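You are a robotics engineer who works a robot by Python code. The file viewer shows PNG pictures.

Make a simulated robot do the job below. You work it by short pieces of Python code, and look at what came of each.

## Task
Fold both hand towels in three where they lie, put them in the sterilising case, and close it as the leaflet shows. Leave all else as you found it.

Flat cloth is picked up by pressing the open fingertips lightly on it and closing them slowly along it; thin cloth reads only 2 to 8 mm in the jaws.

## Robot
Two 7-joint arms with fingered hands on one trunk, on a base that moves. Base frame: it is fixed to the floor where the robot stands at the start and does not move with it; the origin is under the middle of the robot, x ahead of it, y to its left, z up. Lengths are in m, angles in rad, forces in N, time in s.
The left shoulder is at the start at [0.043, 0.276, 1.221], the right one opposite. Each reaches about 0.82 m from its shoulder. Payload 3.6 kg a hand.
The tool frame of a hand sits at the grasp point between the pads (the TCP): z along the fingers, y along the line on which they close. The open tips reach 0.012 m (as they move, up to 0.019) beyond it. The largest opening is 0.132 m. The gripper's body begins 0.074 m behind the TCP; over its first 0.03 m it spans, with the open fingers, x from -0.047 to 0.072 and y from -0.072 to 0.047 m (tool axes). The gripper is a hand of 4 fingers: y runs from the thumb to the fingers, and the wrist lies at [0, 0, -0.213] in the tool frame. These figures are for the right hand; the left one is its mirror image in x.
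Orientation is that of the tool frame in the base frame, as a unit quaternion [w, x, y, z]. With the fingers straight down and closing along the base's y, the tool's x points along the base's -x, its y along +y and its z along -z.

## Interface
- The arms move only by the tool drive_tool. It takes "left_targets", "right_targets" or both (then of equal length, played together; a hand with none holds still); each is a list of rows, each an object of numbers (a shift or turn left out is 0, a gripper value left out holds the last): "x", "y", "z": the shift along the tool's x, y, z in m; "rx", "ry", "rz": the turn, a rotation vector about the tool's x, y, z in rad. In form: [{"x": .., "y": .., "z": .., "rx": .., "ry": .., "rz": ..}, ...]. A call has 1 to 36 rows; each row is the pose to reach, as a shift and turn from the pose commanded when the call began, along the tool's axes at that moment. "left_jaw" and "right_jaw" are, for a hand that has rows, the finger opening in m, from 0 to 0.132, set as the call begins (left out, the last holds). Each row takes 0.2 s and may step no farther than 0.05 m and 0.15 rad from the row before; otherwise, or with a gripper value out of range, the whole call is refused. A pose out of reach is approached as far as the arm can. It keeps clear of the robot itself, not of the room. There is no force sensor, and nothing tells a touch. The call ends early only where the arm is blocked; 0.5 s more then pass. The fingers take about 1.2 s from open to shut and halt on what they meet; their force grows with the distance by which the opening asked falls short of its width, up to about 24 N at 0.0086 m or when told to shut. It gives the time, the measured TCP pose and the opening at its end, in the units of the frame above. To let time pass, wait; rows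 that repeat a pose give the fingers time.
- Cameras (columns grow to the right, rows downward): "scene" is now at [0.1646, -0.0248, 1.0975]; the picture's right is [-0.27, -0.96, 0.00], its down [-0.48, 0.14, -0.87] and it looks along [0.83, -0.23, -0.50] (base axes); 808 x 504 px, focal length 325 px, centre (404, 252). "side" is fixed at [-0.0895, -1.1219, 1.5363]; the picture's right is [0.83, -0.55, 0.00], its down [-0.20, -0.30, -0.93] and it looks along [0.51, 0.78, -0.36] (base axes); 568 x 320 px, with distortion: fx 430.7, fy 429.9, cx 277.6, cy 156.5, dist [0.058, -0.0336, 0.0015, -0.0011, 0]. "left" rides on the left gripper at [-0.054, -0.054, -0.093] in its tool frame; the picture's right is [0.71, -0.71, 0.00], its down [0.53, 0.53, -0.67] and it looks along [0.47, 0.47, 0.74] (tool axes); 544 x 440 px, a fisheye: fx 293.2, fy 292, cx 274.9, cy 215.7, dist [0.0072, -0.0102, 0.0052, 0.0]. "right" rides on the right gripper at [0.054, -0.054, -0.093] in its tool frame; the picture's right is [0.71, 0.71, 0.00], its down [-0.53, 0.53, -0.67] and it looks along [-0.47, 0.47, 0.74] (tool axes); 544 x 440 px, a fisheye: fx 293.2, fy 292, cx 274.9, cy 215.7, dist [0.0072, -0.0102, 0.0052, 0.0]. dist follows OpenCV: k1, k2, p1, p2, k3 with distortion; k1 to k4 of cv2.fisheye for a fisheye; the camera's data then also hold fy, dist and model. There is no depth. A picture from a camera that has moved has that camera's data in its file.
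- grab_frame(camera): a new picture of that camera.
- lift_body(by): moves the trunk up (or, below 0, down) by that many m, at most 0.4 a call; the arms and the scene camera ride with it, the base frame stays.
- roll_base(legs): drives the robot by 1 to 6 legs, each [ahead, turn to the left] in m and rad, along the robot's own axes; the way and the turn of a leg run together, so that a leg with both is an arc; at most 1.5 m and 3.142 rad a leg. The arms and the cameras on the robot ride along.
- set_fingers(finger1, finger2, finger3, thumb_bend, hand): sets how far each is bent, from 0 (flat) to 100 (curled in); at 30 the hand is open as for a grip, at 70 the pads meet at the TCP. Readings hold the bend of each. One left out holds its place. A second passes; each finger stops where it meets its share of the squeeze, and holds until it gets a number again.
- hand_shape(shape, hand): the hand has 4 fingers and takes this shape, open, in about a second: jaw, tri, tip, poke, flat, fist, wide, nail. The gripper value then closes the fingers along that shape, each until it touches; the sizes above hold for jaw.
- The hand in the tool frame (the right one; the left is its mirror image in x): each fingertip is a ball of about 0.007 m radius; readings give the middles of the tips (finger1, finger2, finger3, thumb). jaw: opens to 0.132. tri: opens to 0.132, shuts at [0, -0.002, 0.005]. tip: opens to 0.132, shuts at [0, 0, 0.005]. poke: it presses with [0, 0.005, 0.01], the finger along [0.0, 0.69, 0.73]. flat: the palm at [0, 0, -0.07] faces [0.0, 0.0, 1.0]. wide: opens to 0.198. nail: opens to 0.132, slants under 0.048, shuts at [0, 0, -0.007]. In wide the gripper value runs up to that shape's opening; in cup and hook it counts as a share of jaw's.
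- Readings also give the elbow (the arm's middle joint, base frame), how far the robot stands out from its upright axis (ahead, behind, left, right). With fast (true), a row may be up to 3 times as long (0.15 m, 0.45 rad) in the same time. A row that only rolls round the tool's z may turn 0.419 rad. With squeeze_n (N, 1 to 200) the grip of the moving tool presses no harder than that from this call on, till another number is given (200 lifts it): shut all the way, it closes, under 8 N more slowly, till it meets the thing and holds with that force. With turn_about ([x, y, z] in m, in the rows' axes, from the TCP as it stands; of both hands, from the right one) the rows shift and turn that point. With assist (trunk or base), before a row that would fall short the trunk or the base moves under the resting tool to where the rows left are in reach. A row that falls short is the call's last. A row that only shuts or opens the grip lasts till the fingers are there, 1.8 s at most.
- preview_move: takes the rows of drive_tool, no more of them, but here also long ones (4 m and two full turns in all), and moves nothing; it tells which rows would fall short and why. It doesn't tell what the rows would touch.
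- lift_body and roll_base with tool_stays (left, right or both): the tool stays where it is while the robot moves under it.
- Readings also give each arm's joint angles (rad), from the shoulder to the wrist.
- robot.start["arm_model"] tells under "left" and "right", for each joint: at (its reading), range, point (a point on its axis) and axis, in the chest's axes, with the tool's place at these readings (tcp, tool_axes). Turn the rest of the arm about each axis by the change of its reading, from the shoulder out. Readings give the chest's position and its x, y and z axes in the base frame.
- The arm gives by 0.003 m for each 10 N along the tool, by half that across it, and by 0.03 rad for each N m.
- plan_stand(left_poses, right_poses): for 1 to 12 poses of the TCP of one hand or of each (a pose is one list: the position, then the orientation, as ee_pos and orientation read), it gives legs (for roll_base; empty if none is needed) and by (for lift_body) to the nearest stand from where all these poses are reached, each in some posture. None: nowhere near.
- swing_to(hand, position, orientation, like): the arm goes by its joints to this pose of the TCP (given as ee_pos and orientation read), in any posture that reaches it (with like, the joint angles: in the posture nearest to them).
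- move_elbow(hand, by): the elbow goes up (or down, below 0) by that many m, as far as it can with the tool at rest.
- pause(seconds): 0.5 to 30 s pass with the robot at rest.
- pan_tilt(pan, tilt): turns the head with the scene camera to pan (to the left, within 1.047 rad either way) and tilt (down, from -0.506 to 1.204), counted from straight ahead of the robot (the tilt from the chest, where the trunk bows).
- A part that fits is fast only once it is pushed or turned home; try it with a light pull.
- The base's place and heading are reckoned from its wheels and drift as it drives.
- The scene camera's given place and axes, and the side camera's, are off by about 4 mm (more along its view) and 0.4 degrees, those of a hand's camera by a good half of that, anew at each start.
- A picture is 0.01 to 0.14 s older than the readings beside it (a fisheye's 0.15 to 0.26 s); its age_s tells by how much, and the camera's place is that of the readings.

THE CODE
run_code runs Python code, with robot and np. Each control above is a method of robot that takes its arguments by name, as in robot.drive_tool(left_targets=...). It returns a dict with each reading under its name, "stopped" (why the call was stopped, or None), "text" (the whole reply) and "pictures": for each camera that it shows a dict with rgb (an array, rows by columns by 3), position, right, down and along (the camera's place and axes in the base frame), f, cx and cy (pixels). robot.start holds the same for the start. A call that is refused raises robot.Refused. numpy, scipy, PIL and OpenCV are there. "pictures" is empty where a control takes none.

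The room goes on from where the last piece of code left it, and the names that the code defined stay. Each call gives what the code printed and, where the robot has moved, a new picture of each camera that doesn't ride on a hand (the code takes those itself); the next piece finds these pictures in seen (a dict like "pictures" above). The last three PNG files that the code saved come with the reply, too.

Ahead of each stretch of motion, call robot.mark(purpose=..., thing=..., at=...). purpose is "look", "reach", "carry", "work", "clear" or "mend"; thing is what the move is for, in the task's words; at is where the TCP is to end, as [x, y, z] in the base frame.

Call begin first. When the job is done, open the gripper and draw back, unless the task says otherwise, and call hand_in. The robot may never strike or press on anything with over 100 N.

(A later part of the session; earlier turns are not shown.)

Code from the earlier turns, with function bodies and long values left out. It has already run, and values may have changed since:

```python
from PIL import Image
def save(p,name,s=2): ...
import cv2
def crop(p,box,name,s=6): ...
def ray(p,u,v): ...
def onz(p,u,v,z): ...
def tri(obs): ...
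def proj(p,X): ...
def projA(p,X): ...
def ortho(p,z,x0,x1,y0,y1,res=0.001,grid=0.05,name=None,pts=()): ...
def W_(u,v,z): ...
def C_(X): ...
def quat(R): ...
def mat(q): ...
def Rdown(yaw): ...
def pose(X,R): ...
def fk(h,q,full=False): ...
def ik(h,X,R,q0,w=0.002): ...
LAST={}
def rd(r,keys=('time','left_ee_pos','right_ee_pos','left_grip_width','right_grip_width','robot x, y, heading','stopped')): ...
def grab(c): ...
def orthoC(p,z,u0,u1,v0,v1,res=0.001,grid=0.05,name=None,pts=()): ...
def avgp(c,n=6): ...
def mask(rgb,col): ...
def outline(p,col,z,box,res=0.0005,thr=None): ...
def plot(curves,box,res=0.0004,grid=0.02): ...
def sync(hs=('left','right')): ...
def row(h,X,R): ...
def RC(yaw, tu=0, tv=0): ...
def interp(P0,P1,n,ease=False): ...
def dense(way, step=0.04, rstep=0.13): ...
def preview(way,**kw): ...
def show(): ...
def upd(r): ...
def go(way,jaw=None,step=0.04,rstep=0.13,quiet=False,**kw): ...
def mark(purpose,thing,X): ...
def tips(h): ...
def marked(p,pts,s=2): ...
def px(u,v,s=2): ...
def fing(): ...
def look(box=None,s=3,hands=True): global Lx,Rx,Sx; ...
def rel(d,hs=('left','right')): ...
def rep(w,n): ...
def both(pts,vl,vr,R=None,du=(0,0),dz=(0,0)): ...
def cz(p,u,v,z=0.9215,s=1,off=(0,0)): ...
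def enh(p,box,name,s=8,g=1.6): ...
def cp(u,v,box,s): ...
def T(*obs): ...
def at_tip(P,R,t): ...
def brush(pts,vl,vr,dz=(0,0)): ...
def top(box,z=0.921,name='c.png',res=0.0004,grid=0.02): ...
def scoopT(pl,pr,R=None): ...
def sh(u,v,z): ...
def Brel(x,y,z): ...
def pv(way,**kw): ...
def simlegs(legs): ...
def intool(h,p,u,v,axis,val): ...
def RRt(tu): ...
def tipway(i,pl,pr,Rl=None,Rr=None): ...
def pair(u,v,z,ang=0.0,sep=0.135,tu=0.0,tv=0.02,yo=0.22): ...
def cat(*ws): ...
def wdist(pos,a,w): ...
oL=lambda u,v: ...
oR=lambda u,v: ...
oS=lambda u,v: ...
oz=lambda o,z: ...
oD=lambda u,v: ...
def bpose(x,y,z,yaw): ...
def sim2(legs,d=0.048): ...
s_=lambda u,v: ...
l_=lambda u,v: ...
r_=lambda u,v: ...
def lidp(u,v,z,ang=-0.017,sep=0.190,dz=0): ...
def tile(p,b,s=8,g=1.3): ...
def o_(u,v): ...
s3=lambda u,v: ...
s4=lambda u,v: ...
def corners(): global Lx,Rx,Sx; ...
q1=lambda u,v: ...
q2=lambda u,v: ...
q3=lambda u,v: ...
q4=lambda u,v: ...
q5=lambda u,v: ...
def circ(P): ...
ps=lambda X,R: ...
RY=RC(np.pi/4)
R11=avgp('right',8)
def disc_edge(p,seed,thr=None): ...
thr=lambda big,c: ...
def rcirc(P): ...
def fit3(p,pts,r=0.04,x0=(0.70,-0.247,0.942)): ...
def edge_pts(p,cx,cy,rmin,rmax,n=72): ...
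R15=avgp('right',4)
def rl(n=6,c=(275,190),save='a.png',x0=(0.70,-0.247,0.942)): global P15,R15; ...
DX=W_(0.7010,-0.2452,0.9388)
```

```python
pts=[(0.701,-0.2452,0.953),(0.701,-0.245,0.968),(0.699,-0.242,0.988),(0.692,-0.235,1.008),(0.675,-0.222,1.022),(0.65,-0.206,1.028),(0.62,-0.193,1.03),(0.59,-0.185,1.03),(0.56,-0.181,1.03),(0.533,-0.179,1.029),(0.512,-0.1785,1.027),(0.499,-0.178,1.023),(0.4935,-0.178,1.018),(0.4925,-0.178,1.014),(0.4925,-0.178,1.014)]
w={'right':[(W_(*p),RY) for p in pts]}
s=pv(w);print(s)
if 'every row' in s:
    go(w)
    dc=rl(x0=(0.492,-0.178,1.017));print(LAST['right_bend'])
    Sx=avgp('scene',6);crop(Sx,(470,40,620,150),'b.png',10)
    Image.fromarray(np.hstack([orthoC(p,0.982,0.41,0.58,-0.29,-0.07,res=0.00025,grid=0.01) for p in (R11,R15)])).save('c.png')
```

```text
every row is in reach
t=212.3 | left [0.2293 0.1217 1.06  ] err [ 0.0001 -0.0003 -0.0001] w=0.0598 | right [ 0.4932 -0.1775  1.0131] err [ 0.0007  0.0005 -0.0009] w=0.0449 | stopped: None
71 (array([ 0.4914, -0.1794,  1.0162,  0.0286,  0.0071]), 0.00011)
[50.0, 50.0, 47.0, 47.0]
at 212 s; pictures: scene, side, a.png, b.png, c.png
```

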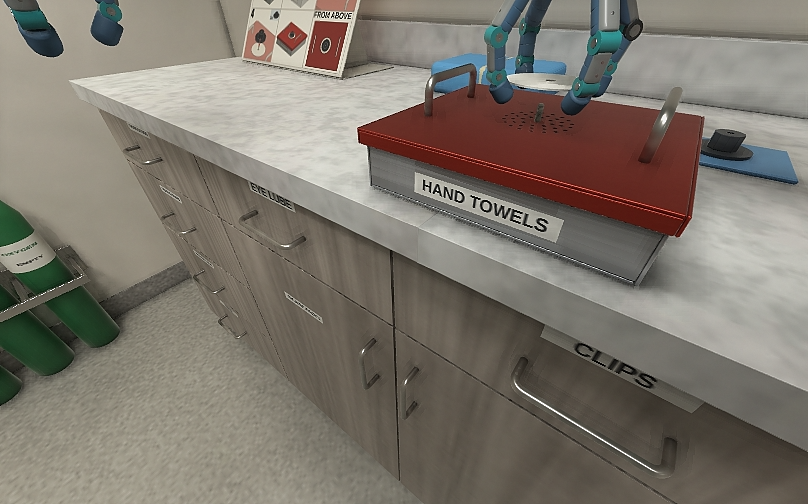

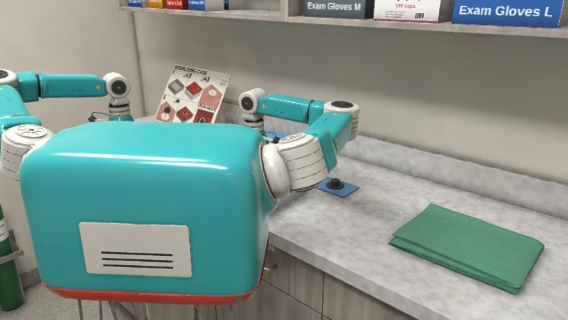

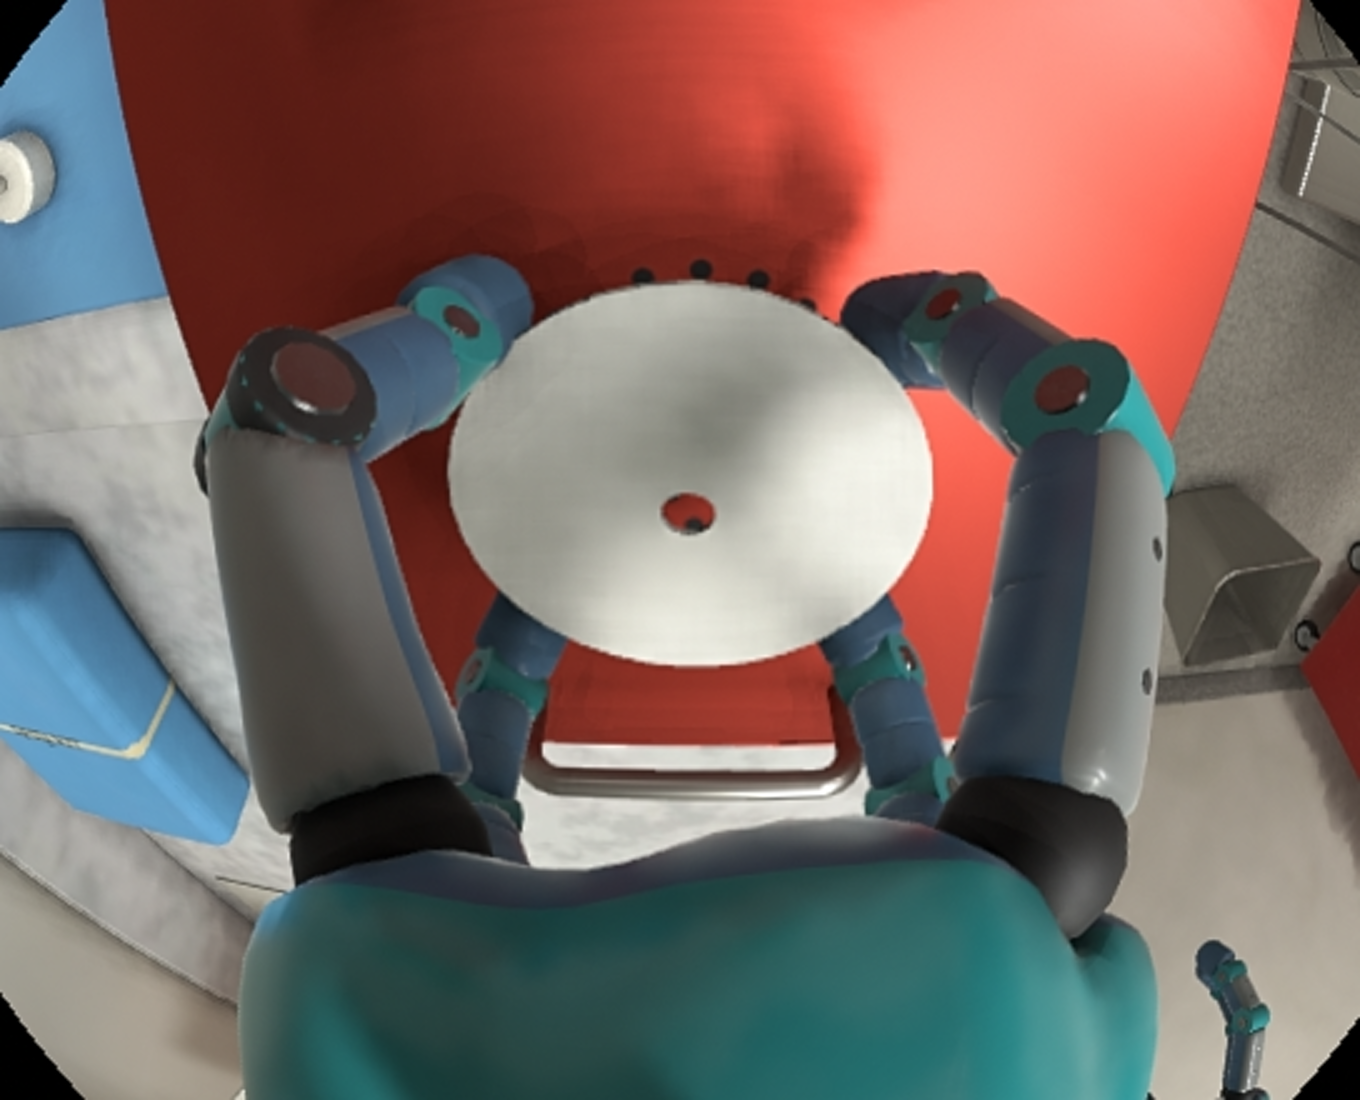

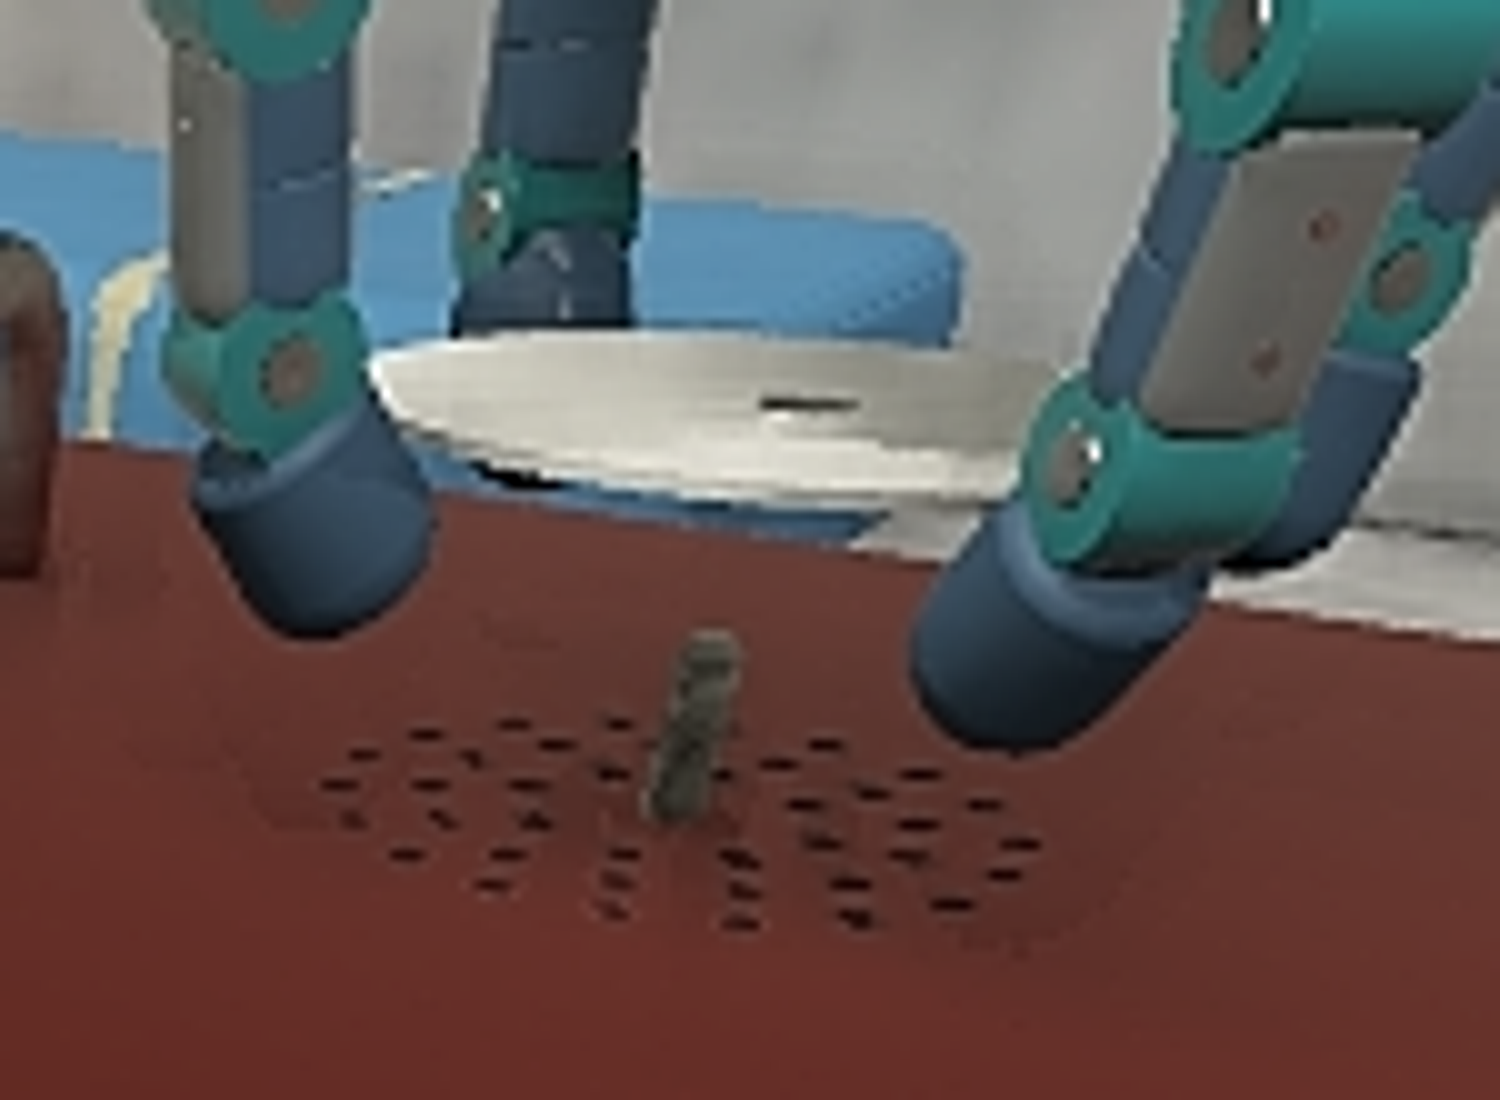

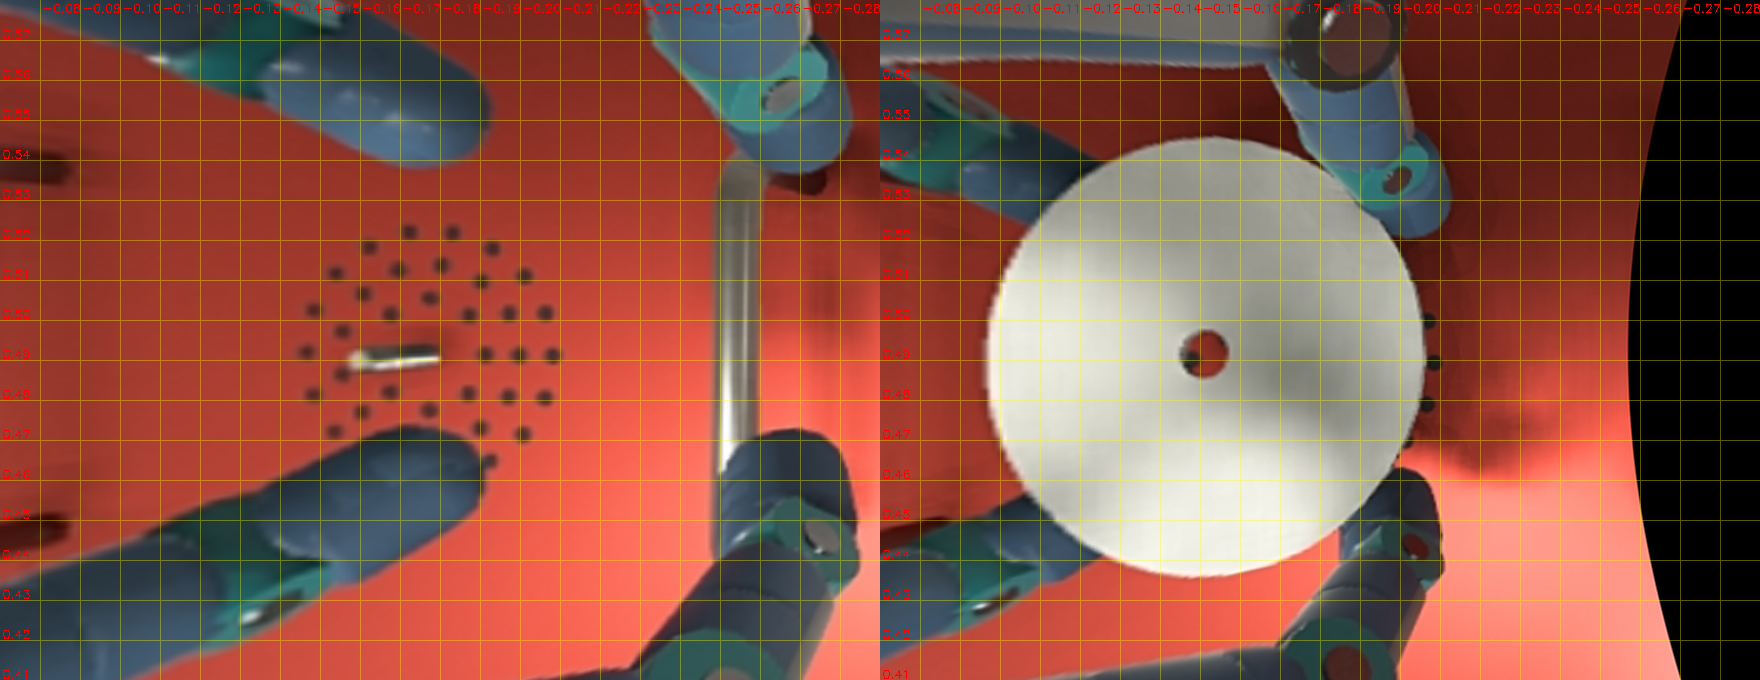

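```python
bb=(470,40,620,150)
sp=lambda u,v:(Sx,*cp(u,v,bb,10))
pf=oz(sp(678,812),0.982);print('pin foot by scene',pf, 'vent centre',oz(sp(680,818),0.982))
for z in (0.982,0.9985,1.0162,1.018,1.02):
    q=np.ravel(proj(Sx,W_(pf[0],pf[1],z)));print(z,(q[0]+0.5-470)*10,(q[1]+0.5-40)*10)
print('hole',T(sp(808,405),(R15,*px(688,513,2.5))))
print('pin top',T(sp(712,640),(R11,*px(1346-870.4,395,1.6))))
print('vent R',T(sp(1022,846),(R15,*px(701,269,2.5))),oz((R15,*px(701,269,2.5)),0.982),oz((R15,*px(694,526,2.5)),0.982))
print(C_(Sx['position']),C_(R15['position']))
```

```text
pin foot by scene [ 0.5005 -0.178   0.982 ] vent centre [ 0.4988 -0.1788  0.982 ]
0.982 678.233269746147 812.6589301227369
0.9985 722.2048934655777 636.9522446076758
1.0162 772.717281264056 435.1092493579884
1.018 778.0624781333347 413.7503195327207
1.02 784.0487230058648 389.82981907667494
hole (array([ 0.4914, -0.183 ,  1.0206]), [0.0002, 0.0002])
pin top (array([ 0.4914, -0.1797,  1.0001]), [0.0002, 0.0002])
vent R (array([ 0.4895, -0.2115,  0.9881]), [0.0006, 0.0006]) [ 0.4893 -0.2085  0.982 ] [ 0.4902 -0.1474  0.982 ]
[ 0.1515 -0.2699  1.0847] [ 0.4912 -0.2558  1.1078]
at 212 s; pictures: none, as the robot has not moved
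```

```python
PD=np.array([0.4910,-0.1754])
go({'right':[(W_(*PD,z),RY) for z in (1.007,1.0005,1.0005)]})
dc=rl(x0=(0.49,-0.178,1.004));print(LAST['right_bend'])
Sx=avgp('scene',6);crop(Sx,bb,'b.png',10)
Image.fromarray(tile(R15,(255,185,295,225),20,1.0)).save('c.png')
```

```text
t=213.1 | left [0.2293 0.1216 1.0601] err [ 0.0001 -0.0004  0.    ] w=0.0598 | right [ 0.4913 -0.1763  0.998 ] err [ 0.0003 -0.0009 -0.0025] w=0.0449 | stopped: None
71 (array([ 0.4905, -0.177 ,  1.002 ,  0.0263,  0.0068]), 0.0001)
[50.0, 50.0, 47.0, 47.0]
at 213 s; pictures: scene, side, a.png, b.png, c.png
```

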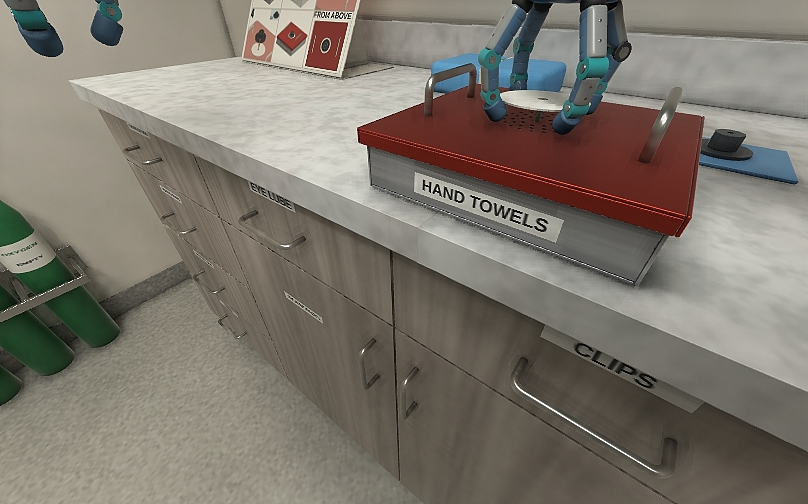

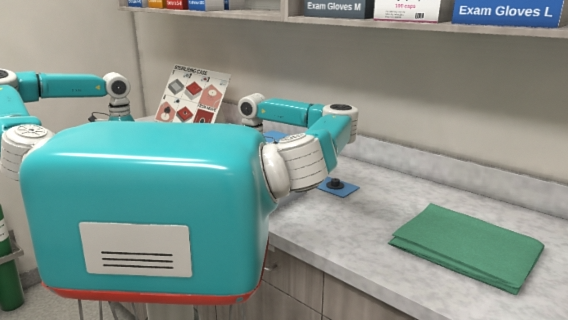

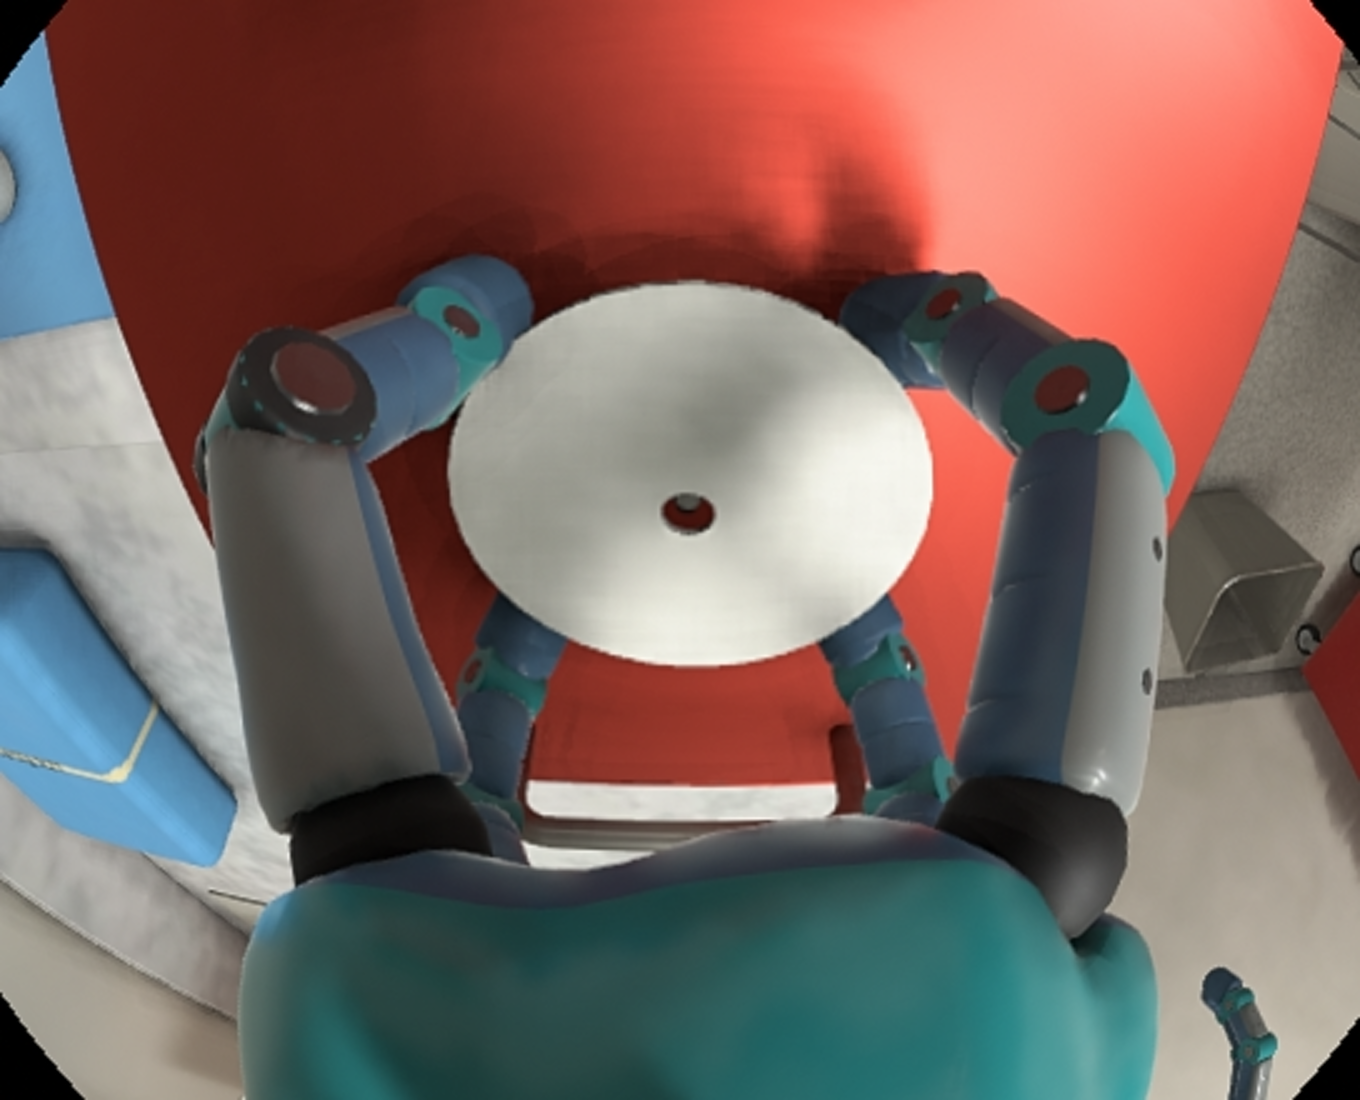

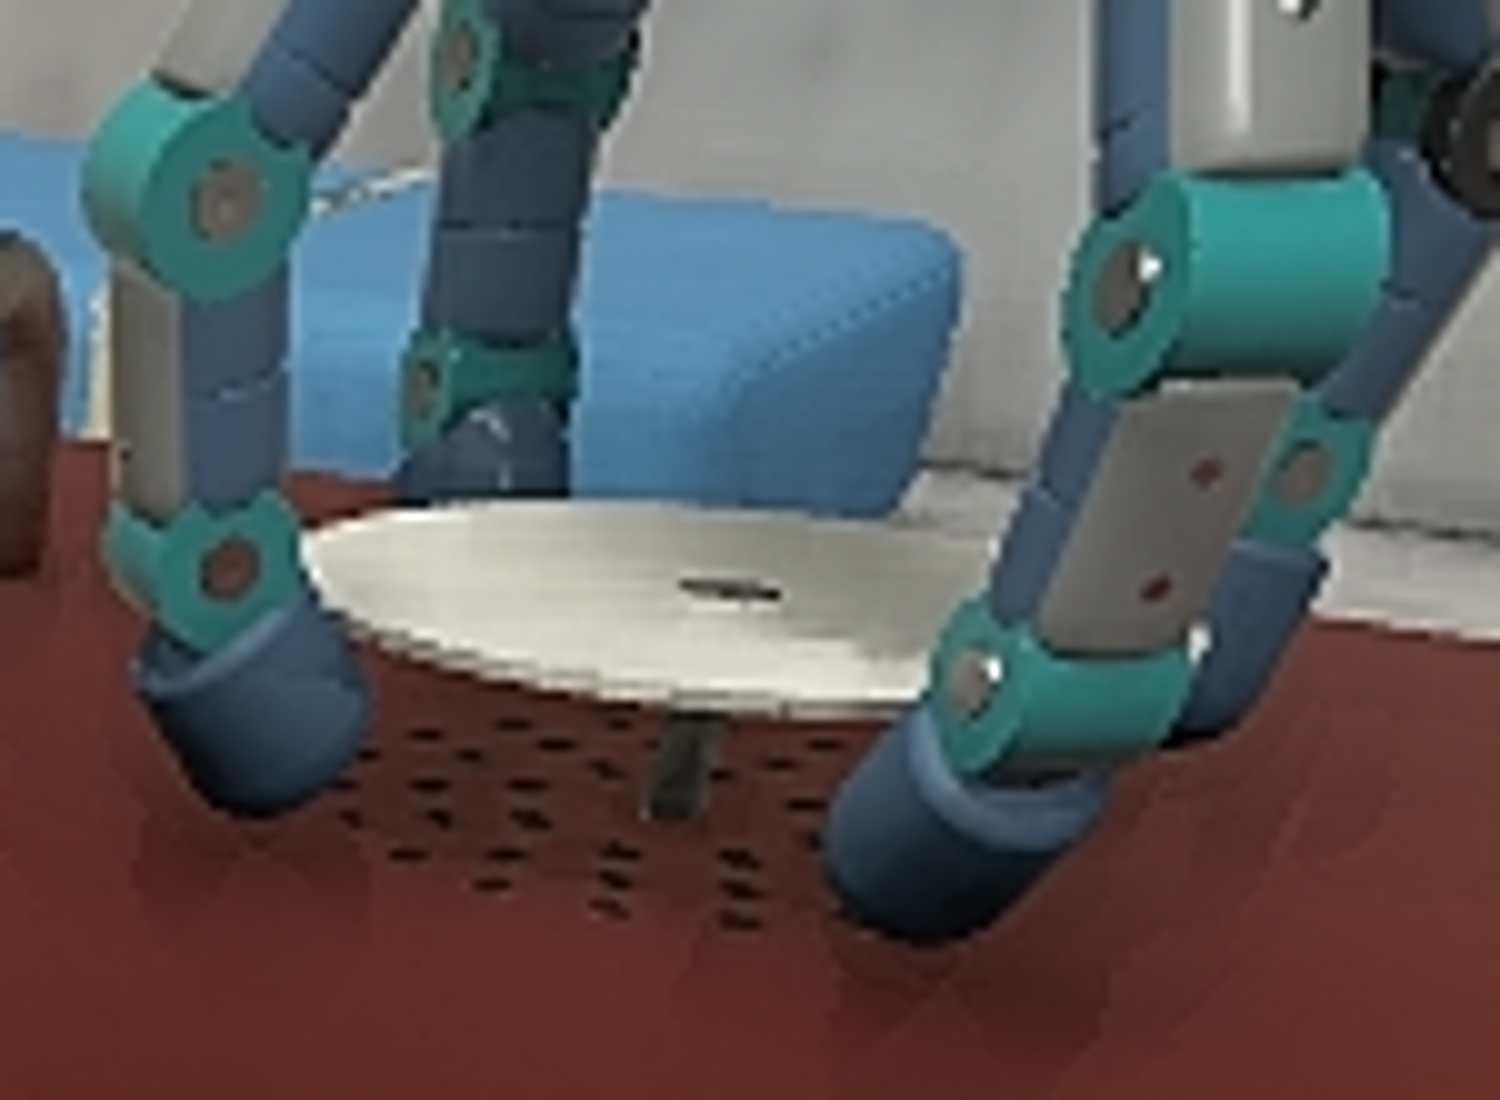

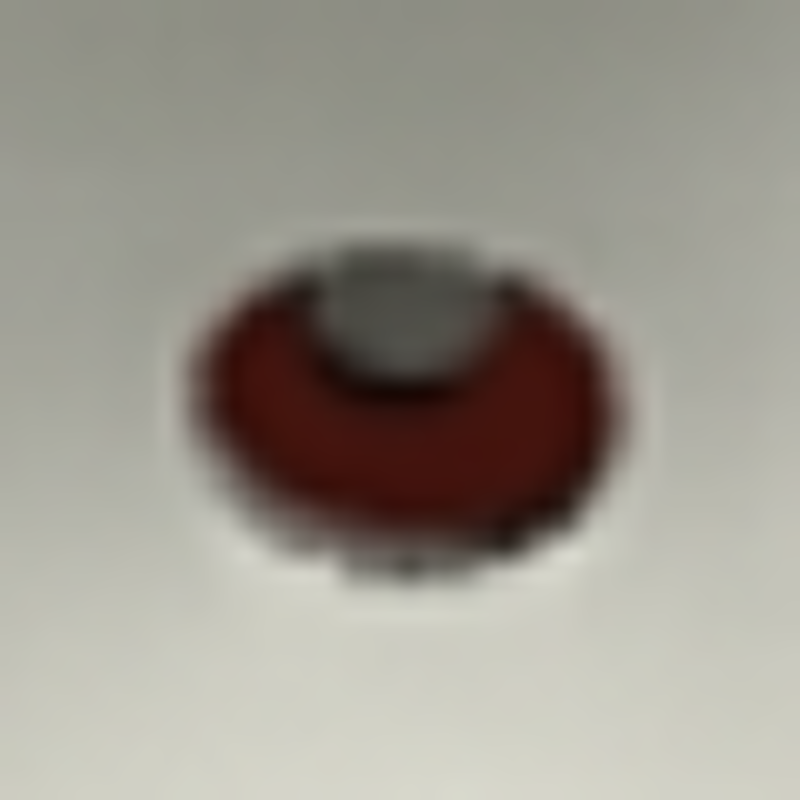

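```python
go({'right':[(W_(0.4910,-0.1749,0.9988),RY)]},quiet=True)
upd(robot.set_fingers(finger1=47,finger2=47,finger3=46.5,thumb_bend=46.5,hand='right'));show()
dc=rl(x0=(0.49,-0.178,1.0));print(LAST['right_bend'],LAST['right_fingertips'])
Sx=avgp('scene',6);crop(Sx,bb,'b.png',10)
```

```text
t=214.6 | left [0.2292 0.1218 1.0601] err [ 0.     -0.0002  0.    ] w=0.0598 | right [ 0.4902 -0.1751  0.9978] err [-0.0008 -0.0002 -0.001 ] w=0.0485 | stopped: None
60 (array([ 0.4903, -0.175 ,  0.9827,  0.0006,  0.0012]), 9e-05)
[47.0, 47.0, 46.0, 46.0] [[0.0442, -0.0006, 0.0047], [-0.0005, 0.0441, 0.0045], [-0.0465, -0.0005, 0.0047], [0.0, -0.0464, 0.005]]
at 215 s; pictures: scene, side, a.png, b.png
```

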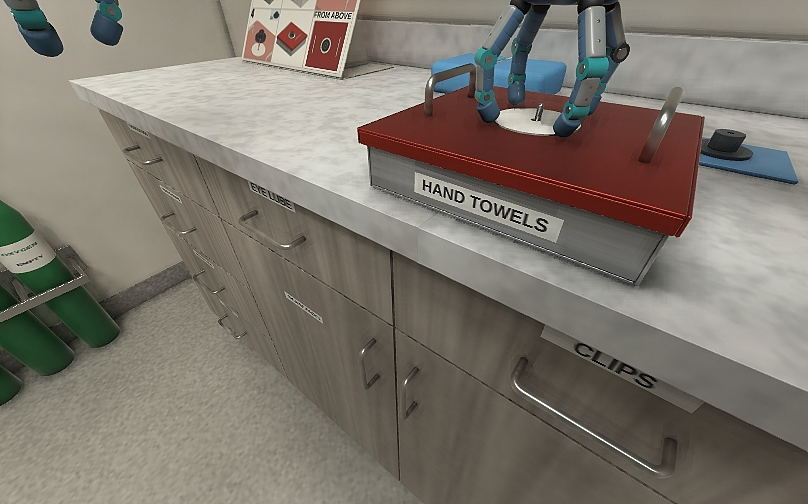

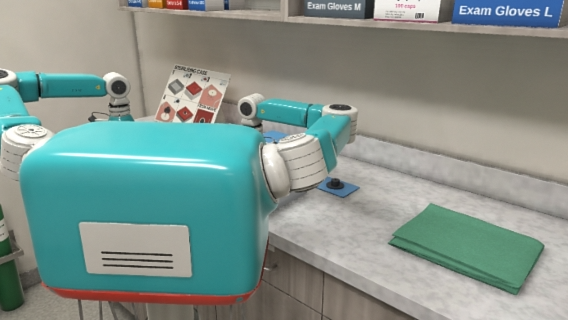

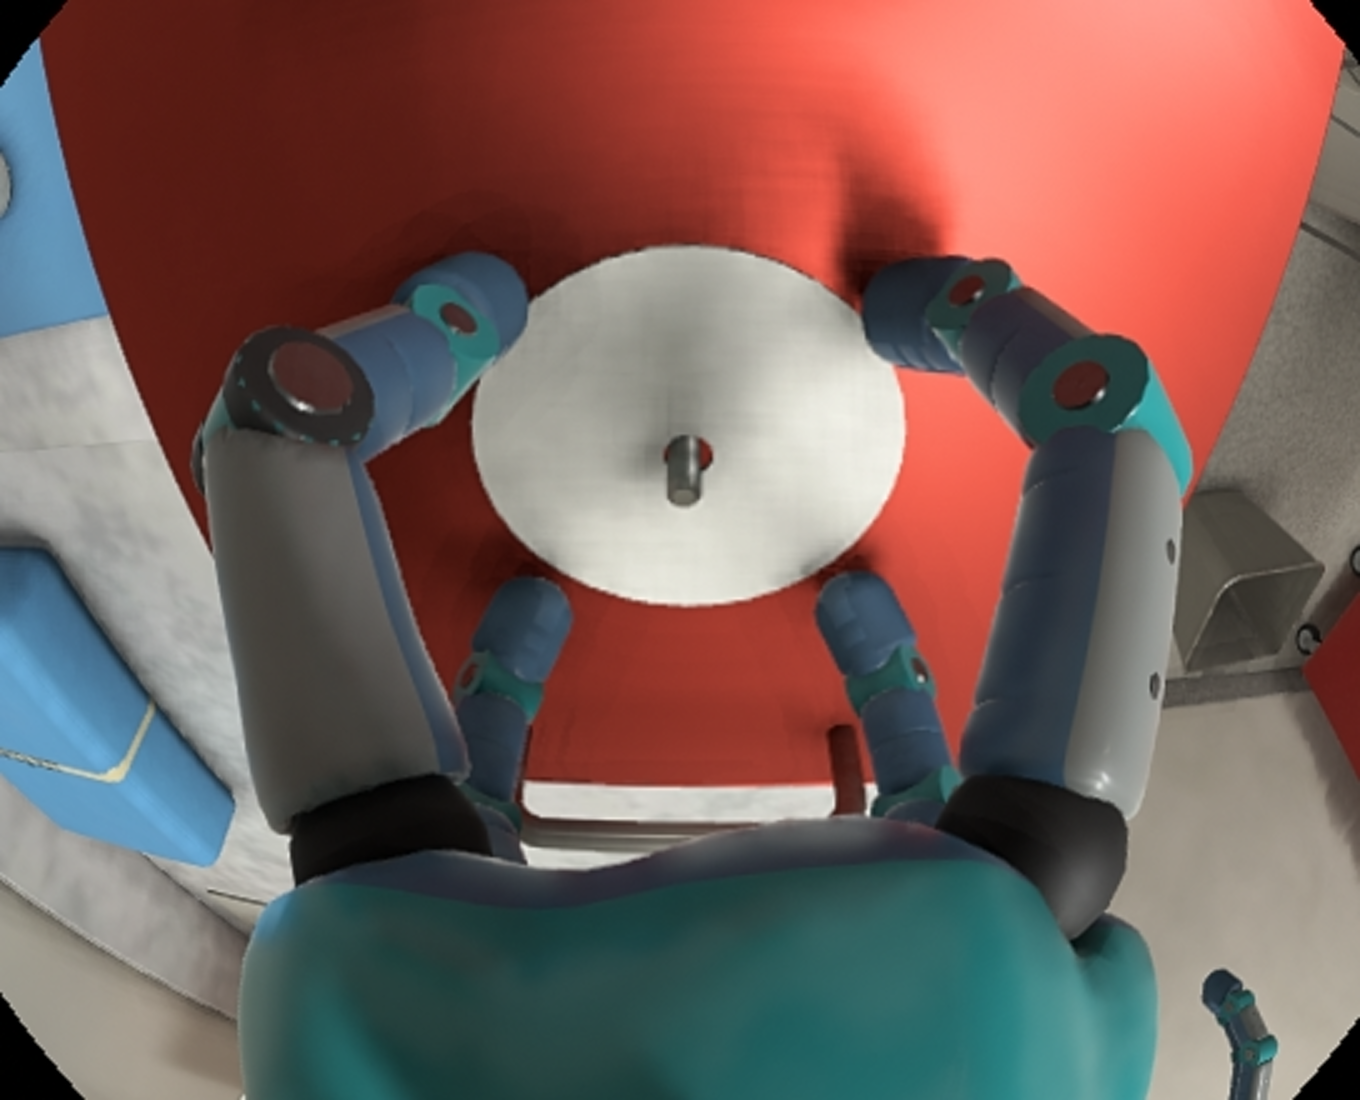

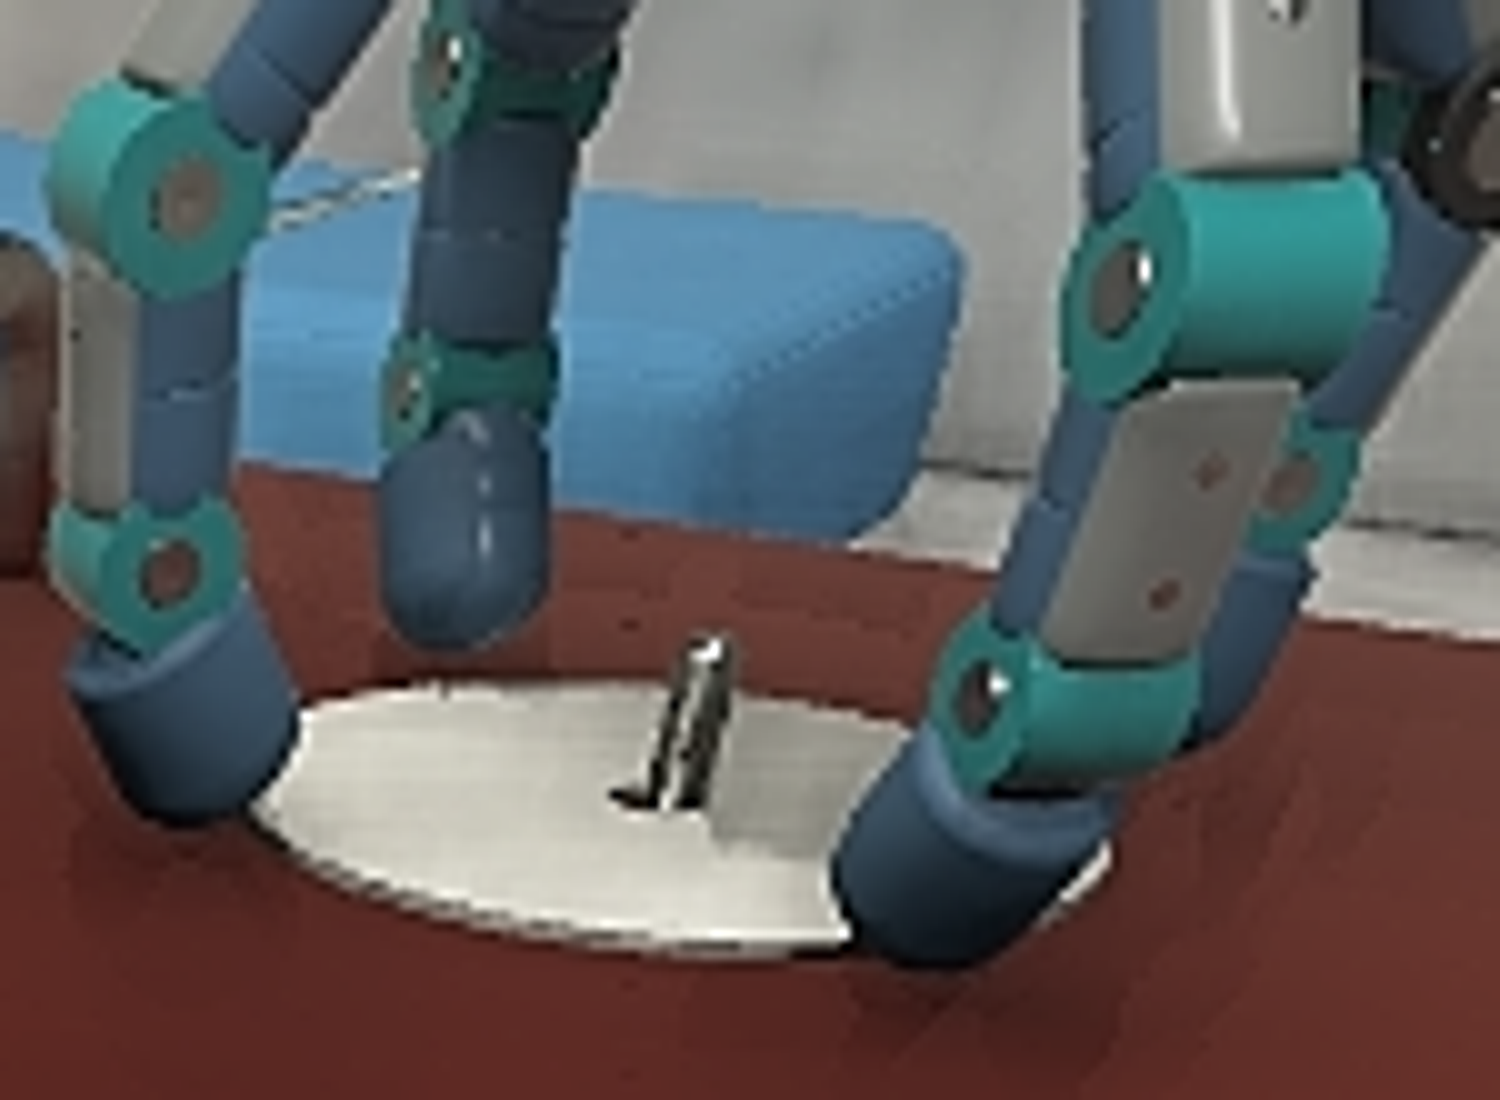

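```python
RPIN=R15;HPIN=C_(LAST['right_ee_pos']);print('pin top by cam',oz((R15,*px(684,495,2.5)),0.9995),'hand',HPIN)
CX=W_(0.699,-0.3445,0.9445)
mark('reach','black cap',CX)
pts=[(0.492,-0.175,1.02),(0.52,-0.18,1.038),(0.60,-0.205,1.04),(0.665,-0.28,1.03),(0.693,-0.33,1.01),(0.699,-0.3445,0.99),(0.699,-0.3445,0.99)]
go({'right':[(W_(*p),RY) for p in pts]})
R16=avgp('right',6)
Image.fromarray(cv2.resize(np.clip(R16['rgb']*1.3,0,255).astype(np.uint8),None,fx=2.5,fy=2.5,interpolation=cv2.INTER_CUBIC)).save('a.png')
Image.fromarray(np.clip(np.hstack([orthoC(R16,z,0.655,0.745,-0.39,-0.30,res=0.00012,grid=0.01) for z in (0.928,0.949)])*1.5,0,255).astype(np.uint8)).save('b.png')
```

```text
pin top by cam [ 0.4909 -0.179   0.9995] hand [ 0.4902 -0.1751  0.9978]
t=218.0 | left [0.2292 0.1218 1.0596] err [ 0.     -0.0002 -0.0005] w=0.0598 | right [ 0.6982 -0.3448  0.9909] err [-0.0008 -0.0003  0.0009] w=0.0485 | stopped: None
at 218 s; pictures: scene, side, a.png, b.png
```

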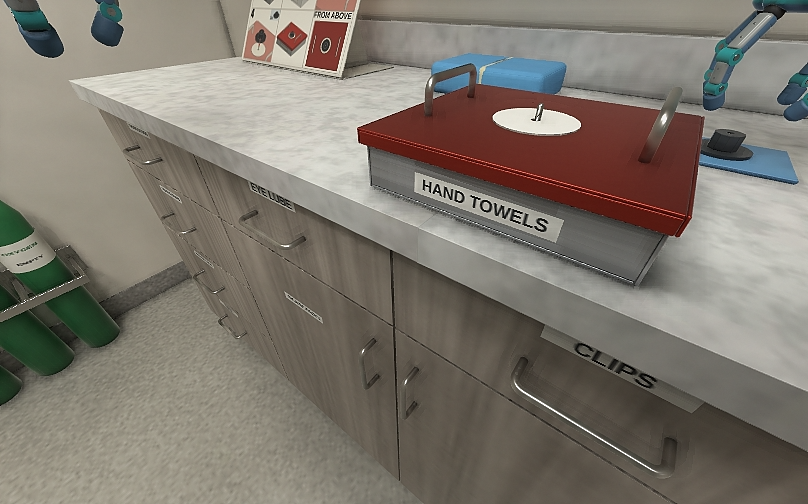

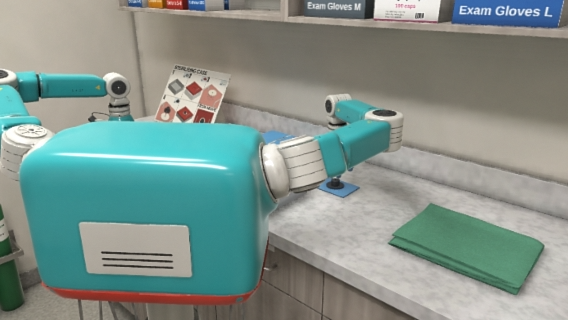

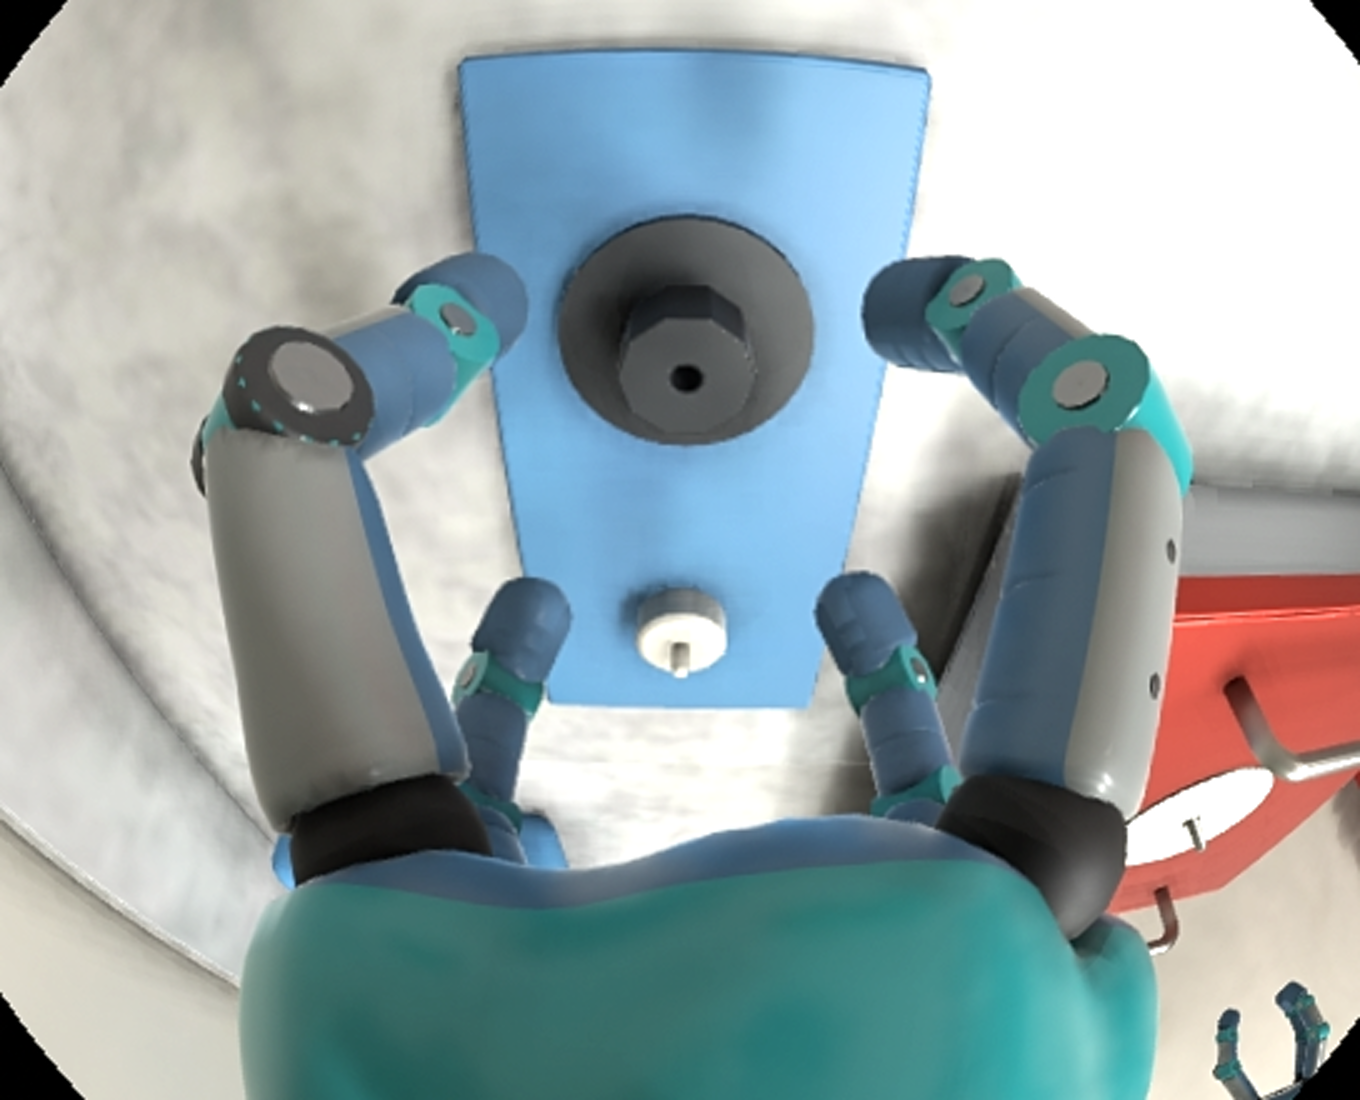

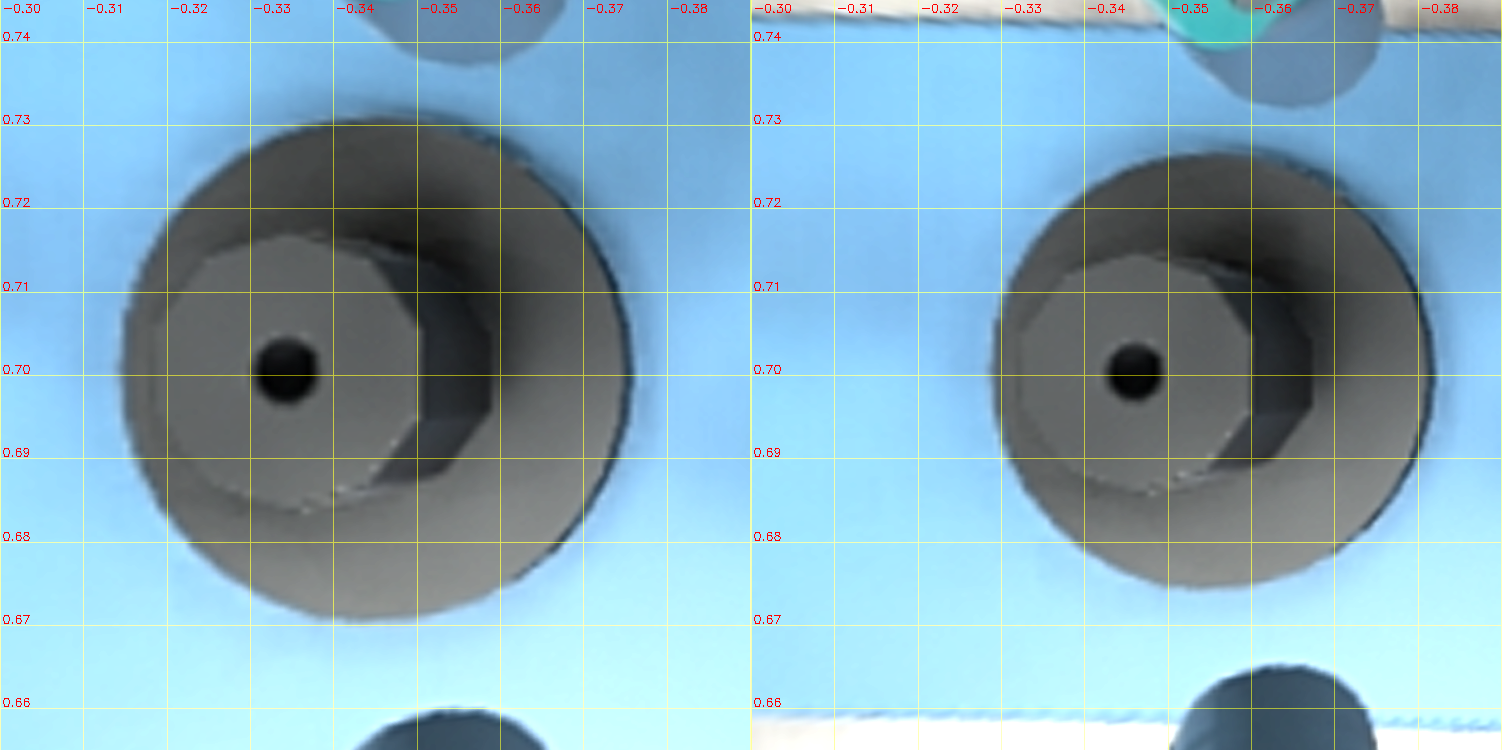

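```python
CX=W_(0.7015,-0.3442,0.9445)
go({'right':[(CX+[0,0,0.022],RY),(CX+[0,0,0.005],RY),(CX,RY),(CX,RY)]},jaw=0.056)
R16=avgp('right',6)
Image.fromarray(cv2.resize(np.clip(R16['rgb']*1.3,0,255).astype(np.uint8),None,fx=2.5,fy=2.5,interpolation=cv2.INTER_CUBIC)).save('a.png')
Image.fromarray(np.clip(np.hstack([orthoC(R16,z,0.655,0.745,-0.39,-0.30,res=0.00012,grid=0.01,pts=[C_(LAST['right_ee_pos'])]) for z in (0.928,0.948)])*1.5,0,255).astype(np.uint8)).save('b.png')
print(np.array([C_(t) for t in tips('right')]))
```

```text
t=219.3 | left [0.2292 0.1217 1.0601] err [ 0.     -0.0003  0.    ] w=0.0598 | right [ 0.7011 -0.3436  0.9457] err [-0.0004  0.0006  0.0012] w=0.0565 | stopped: None
[[ 0.6759 -0.3687  0.9413]
 [ 0.6771 -0.3194  0.9402]
 [ 0.7251 -0.3189  0.9399]
 [ 0.7257 -0.3685  0.9413]]
at 219 s; pictures: scene, side, a.png, b.png
```

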